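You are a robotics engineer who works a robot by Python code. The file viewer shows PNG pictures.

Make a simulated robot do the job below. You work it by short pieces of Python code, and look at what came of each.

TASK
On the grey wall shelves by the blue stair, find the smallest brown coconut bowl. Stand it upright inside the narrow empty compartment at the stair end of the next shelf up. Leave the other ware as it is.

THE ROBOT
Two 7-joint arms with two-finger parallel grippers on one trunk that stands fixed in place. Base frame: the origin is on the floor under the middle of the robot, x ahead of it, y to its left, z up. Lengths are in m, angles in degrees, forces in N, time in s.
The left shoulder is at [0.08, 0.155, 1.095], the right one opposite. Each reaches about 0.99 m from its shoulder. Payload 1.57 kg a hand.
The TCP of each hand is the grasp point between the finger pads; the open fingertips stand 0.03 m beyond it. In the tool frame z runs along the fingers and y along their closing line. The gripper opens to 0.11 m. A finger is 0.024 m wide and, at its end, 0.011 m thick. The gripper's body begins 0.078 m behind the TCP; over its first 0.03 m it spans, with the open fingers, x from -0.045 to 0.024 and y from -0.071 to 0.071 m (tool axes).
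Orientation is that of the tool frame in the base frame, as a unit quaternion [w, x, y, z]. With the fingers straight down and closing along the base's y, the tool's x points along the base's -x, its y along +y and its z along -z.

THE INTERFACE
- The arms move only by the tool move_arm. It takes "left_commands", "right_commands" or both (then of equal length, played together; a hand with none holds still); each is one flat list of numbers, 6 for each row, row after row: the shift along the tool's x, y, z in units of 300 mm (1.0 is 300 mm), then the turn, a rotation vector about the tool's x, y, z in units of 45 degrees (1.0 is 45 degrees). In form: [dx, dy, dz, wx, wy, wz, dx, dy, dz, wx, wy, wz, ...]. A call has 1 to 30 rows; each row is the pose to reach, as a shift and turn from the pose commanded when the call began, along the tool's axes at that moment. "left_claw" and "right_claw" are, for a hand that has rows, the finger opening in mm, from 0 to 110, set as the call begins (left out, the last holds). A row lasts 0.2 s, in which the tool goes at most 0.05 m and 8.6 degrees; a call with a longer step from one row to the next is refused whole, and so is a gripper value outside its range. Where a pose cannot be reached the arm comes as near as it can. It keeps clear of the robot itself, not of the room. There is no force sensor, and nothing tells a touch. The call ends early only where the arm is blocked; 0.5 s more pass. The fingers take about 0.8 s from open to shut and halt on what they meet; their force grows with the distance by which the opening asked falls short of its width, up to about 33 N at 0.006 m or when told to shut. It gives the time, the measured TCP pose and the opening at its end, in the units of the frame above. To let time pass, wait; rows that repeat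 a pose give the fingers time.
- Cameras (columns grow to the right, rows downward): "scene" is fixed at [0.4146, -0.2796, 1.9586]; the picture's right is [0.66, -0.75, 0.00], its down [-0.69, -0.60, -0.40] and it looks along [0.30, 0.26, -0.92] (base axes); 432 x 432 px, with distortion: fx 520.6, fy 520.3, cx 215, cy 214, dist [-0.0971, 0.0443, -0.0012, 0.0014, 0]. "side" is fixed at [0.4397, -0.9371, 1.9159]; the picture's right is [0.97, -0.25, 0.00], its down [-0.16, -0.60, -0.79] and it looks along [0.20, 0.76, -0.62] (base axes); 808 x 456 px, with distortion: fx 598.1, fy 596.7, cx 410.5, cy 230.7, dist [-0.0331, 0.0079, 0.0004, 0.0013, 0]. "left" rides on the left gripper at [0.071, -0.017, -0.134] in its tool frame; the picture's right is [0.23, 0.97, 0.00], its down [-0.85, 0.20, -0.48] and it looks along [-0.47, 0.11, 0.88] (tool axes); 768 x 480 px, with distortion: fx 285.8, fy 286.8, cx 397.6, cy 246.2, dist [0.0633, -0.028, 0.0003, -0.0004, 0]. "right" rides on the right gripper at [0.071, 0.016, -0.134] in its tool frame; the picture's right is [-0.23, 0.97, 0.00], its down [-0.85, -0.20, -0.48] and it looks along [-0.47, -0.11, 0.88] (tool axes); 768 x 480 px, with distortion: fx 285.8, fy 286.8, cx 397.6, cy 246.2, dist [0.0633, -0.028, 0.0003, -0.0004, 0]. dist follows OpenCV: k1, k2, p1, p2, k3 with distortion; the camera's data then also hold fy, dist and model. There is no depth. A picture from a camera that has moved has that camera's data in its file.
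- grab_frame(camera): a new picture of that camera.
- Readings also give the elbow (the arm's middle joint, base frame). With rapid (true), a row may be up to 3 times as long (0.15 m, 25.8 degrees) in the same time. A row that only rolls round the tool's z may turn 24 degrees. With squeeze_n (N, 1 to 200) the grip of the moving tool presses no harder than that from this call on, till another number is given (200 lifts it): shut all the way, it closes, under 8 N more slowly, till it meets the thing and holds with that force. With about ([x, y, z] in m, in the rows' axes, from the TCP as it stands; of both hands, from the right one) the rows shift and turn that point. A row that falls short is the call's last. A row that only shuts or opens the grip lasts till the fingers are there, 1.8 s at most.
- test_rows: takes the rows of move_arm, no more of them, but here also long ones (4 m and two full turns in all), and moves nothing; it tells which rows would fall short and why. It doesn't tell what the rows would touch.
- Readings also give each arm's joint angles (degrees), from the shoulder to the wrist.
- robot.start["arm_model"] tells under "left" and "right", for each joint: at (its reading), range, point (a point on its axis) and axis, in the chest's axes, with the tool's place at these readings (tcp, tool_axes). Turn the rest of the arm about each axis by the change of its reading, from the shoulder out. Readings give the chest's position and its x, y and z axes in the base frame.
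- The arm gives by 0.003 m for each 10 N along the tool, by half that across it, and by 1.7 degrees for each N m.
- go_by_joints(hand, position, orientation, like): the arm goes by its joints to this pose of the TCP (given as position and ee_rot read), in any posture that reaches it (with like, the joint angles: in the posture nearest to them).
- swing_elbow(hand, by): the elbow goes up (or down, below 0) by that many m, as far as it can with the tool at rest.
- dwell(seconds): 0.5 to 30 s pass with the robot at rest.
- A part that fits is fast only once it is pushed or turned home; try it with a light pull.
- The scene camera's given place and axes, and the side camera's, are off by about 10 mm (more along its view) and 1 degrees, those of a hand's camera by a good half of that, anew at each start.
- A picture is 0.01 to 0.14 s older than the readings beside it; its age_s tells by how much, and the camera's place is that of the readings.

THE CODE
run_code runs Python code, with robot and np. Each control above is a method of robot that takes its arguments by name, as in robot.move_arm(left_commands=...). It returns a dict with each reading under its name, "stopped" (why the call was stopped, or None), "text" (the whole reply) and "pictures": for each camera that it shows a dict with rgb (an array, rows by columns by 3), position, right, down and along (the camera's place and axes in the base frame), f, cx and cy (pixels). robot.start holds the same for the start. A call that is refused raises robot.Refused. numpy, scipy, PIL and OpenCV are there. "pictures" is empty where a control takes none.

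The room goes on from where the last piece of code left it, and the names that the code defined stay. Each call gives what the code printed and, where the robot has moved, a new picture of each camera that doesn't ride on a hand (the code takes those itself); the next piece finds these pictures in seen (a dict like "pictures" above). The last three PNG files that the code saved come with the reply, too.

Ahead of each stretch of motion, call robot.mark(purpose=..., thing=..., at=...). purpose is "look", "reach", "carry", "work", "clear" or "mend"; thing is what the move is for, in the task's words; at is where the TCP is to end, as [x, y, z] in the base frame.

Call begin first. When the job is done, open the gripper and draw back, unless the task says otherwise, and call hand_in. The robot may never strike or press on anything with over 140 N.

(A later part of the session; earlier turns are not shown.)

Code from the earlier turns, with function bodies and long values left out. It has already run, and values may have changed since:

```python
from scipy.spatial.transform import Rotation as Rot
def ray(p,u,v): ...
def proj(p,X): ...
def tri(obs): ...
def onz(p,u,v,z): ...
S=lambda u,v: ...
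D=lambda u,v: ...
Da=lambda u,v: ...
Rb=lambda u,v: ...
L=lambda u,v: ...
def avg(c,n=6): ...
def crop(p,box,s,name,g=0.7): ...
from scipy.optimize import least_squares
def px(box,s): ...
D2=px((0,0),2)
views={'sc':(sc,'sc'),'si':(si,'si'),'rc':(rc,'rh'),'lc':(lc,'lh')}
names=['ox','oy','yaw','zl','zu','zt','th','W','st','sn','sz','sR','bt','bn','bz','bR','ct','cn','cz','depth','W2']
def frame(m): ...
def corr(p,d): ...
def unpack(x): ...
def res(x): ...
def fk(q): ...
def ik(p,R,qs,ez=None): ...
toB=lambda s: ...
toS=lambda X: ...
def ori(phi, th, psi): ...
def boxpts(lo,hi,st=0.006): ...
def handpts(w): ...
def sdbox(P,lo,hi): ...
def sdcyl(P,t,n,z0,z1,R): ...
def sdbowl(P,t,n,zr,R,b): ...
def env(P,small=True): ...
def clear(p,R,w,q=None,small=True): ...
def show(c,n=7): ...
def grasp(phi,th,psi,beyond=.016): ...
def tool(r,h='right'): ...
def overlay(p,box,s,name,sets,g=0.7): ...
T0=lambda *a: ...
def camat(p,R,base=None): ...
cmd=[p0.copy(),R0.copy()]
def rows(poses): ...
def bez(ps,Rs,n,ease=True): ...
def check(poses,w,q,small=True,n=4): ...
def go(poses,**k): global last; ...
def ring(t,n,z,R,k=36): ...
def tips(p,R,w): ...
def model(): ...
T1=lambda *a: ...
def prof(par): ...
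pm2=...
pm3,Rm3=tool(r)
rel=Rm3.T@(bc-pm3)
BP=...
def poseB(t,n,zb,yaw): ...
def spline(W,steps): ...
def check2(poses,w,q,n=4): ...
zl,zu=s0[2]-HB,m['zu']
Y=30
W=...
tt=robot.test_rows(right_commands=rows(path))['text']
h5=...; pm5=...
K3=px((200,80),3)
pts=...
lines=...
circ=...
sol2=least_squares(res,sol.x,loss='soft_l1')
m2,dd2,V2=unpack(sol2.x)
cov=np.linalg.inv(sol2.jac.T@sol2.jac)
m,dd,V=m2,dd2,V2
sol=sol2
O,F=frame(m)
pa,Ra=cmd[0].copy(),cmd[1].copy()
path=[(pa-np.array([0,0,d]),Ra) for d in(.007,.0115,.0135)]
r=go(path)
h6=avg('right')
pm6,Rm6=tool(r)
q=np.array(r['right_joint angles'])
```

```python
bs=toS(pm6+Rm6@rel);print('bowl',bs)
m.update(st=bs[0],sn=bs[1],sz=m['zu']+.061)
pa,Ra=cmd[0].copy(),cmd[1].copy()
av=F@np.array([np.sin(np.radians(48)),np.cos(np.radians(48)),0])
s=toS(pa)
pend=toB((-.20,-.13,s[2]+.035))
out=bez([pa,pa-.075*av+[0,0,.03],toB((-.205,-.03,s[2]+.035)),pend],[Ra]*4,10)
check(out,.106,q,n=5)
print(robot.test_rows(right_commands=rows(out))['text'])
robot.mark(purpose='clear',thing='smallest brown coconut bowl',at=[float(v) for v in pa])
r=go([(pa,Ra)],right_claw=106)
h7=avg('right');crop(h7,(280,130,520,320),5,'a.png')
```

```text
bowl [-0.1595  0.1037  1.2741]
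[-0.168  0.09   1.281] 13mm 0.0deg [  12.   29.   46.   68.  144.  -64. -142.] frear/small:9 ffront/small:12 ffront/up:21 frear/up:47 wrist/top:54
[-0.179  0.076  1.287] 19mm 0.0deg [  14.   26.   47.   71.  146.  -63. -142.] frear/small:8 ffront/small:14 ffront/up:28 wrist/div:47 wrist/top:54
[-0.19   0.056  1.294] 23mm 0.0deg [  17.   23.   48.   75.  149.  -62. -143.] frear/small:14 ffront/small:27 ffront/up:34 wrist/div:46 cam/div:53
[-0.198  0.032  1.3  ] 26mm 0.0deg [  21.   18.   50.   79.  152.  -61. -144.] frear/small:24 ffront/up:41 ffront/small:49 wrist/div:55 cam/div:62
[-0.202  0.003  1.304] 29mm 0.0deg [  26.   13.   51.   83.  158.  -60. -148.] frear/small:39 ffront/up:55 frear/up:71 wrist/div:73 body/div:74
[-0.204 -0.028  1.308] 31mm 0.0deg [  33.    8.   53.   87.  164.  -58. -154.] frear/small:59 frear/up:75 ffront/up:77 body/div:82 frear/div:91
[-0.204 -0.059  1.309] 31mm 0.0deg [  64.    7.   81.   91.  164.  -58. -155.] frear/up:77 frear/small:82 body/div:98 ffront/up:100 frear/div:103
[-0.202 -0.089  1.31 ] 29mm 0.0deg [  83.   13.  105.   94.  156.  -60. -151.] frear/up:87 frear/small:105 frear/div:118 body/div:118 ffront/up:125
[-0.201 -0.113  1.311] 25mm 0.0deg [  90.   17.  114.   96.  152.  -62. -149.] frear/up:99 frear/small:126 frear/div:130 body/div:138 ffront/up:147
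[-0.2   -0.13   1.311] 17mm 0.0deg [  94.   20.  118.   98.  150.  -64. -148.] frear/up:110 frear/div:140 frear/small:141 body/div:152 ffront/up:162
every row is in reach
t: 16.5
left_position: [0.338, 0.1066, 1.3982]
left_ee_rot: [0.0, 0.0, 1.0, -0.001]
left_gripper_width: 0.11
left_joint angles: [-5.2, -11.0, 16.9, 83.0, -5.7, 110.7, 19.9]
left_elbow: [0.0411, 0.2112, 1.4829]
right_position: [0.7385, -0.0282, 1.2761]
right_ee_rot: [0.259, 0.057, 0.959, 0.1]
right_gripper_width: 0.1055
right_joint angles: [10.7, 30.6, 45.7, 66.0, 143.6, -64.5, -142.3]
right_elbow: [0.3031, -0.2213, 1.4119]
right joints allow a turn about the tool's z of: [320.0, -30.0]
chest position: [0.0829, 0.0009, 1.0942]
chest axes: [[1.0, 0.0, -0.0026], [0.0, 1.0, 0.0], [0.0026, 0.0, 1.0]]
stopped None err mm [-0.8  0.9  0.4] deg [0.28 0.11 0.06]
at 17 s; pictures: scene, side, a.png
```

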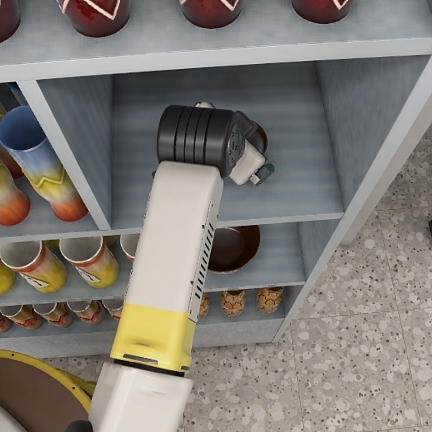

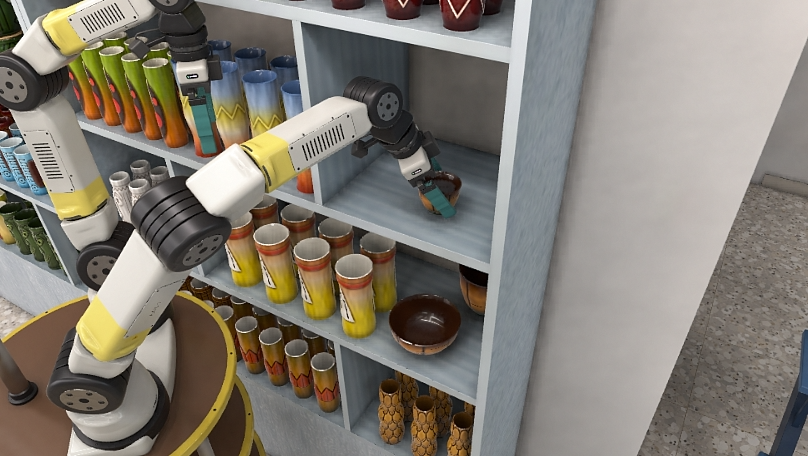

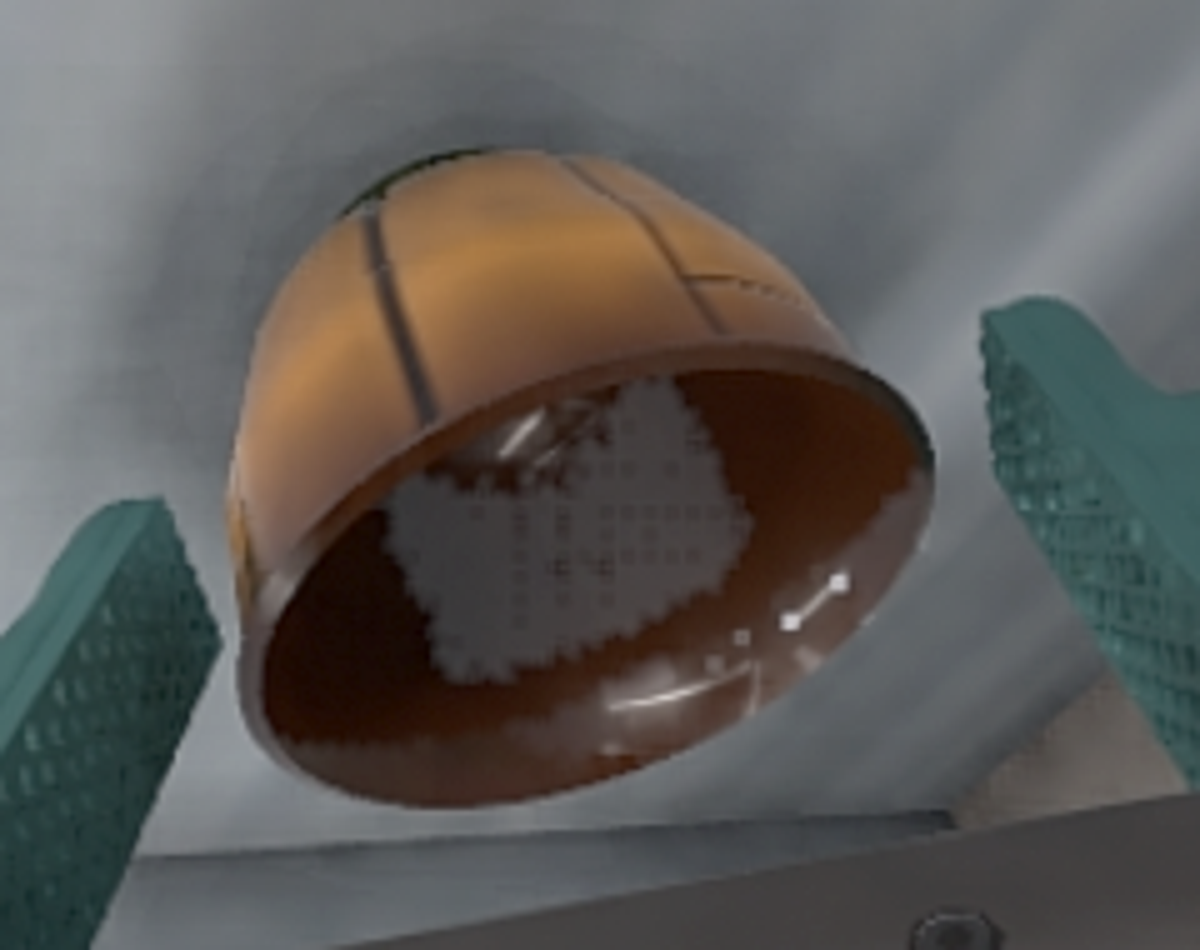

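```python
Rz=lambda a:Rot.from_euler('z',a,degrees=True).as_matrix()
pend=toB((-.165,-.13,s[2]+.035))
out=bez([pa,pa-.075*av+[0,0,.036],toB((-.19,-.03,s[2]+.04)),pend],[Ra,Ra,Rz(-14)@Ra,Rz(-28)@Ra],10)
check(out,.106,q,n=4)
tt=robot.test_rows(right_commands=rows(out))['text'];print(tt)
mn=min(min(clear(p,R,.106,ik(p,R,q)[0]).values()) for p,R in out);print(mn)
if mn>.007 and 'every row' in tt:
    robot.mark(purpose='clear',thing='smallest brown coconut bowl',at=[float(v) for v in pend])
    r=go(out)
    sif,scf=avg('side'),avg('scene')
    overlay(sif,(290,20,530,420),3,'a.png',[(V['si'],np.r_[ring(bs[0],bs[1],m['zu']+.0603,.0425,16),ring(m['bt'],m['bn'],m['bz'],m['bR'],16)],'lime')],g=.9)
    crop(avg('right'),(0,0,768,480),1,'b.png',.9)
```

```text
[-0.168  0.09   1.281] 14mm 0.1deg [  12.   29.   46.   67.  144.  -64. -142.] frear/small:9 ffront/small:12 ffront/up:22 frear/up:48
[-0.178  0.076  1.289] 19mm 0.7deg [  13.   26.   47.   70.  146.  -64. -141.] frear/small:8 ffront/small:15 ffront/up:30 wrist/div:46
[-0.187  0.056  1.297] 23mm 1.6deg [  15.   23.   47.   74.  148.  -63. -140.] frear/small:13 ffront/small:29 ffront/up:38 wrist/div:43
[-0.192  0.032  1.304] 26mm 2.7deg [  18.   18.   47.   78.  150.  -62. -139.] frear/small:21 ffront/up:45 wrist/div:48 cam/div:53
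[-0.192  0.003  1.309] 29mm 3.7deg [  21.   14.   47.   82.  152.  -61. -137.] frear/small:30 ffront/up:60 wrist/div:61 cam/div:65
[-0.189 -0.028  1.311] 31mm 4.4deg [  24.    9.   46.   86.  155.  -60. -136.] frear/small:43 frear/up:78 wrist/div:79 cam/div:83
[-0.182 -0.059  1.312] 32mm 4.6deg [  27.    5.   44.   89.  158.  -59. -136.] frear/small:62 frear/up:79 wrist/div:98 cam/div:102
[-0.175 -0.089  1.312] 30mm 4.3deg [  29.    1.   42.   92.  160.  -59. -135.] frear/up:84 frear/small:86 wrist/div:117 cam/div:121
[-0.169 -0.113  1.311] 25mm 3.6deg [  31.   -2.   40.   94.  162.  -58. -135.] frear/up:93 frear/small:108 wrist/div:133 cam/div:137
[-0.165 -0.13   1.311] 17mm 2.4deg [  32.   -4.   38.   95.  163.  -58. -136.] frear/up:101 frear/small:124 wrist/div:145 cam/div:149
every row is in reach
0.008227870549225724
t: 19.0
left_position: [0.3381, 0.1065, 1.3982]
left_ee_rot: [0.0, 0.0, 1.0, -0.001]
left_gripper_width: 0.11
left_joint angles: [-5.2, -10.8, 16.9, 83.0, -5.8, 110.7, 19.9]
left_elbow: [0.0457, 0.2122, 1.4829]
right_position: [0.5724, -0.1867, 1.3102]
right_ee_rot: [0.279, 0.287, 0.916, 0.035]
right_gripper_width: 0.1055
right_joint angles: [34.1, -4.6, 40.2, 95.9, 163.5, -57.3, -136.1]
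right_elbow: [0.0897, -0.1952, 1.4894]
right joints allow a turn about the tool's z of: [300.0, -30.0]
chest position: [0.0819, -0.0003, 1.0946]
chest axes: [[1.0, 0.0, -0.002], [0.0, 1.0, 0.0001], [0.002, -0.0001, 1.0]]
stopped None err mm [-0.4 -0.2 -0.5] deg [ 0.08 -0.26  0.05]
at 19 s; pictures: scene, side, a.png, b.png
```

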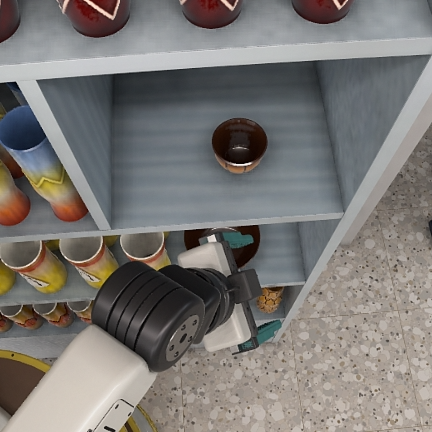

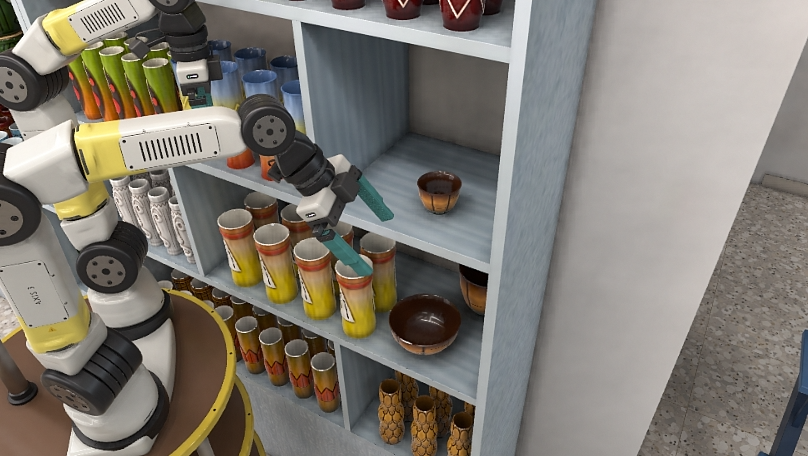

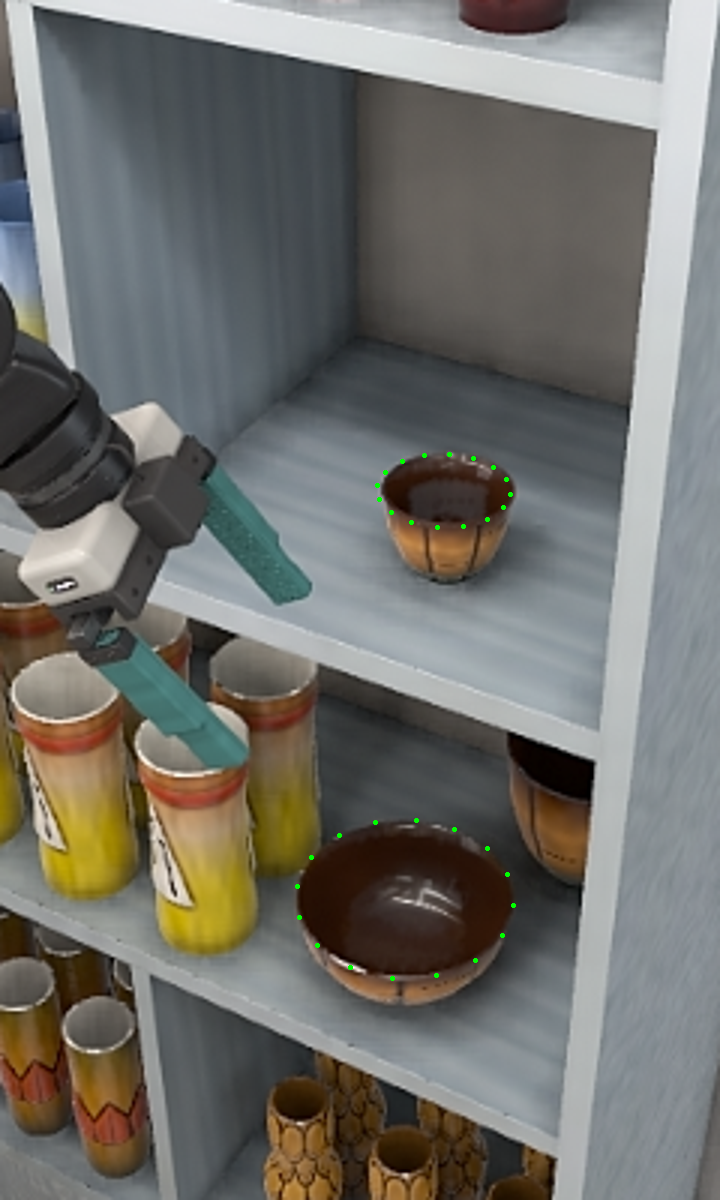

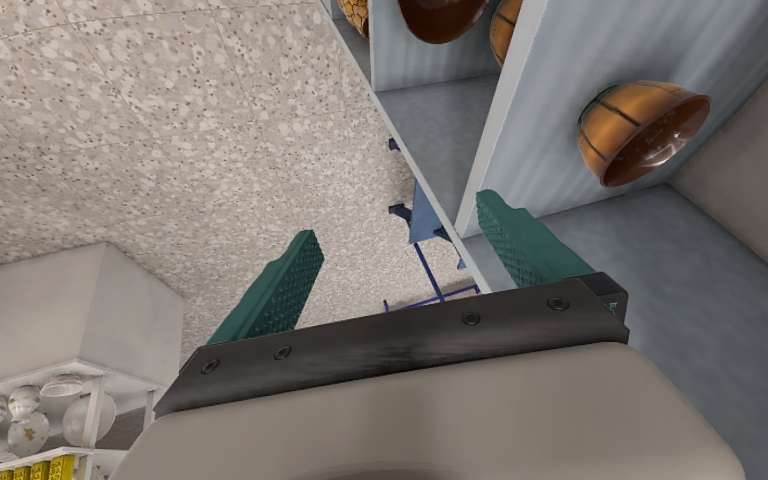

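Request:
hand_in()

```text
Handed in.
```

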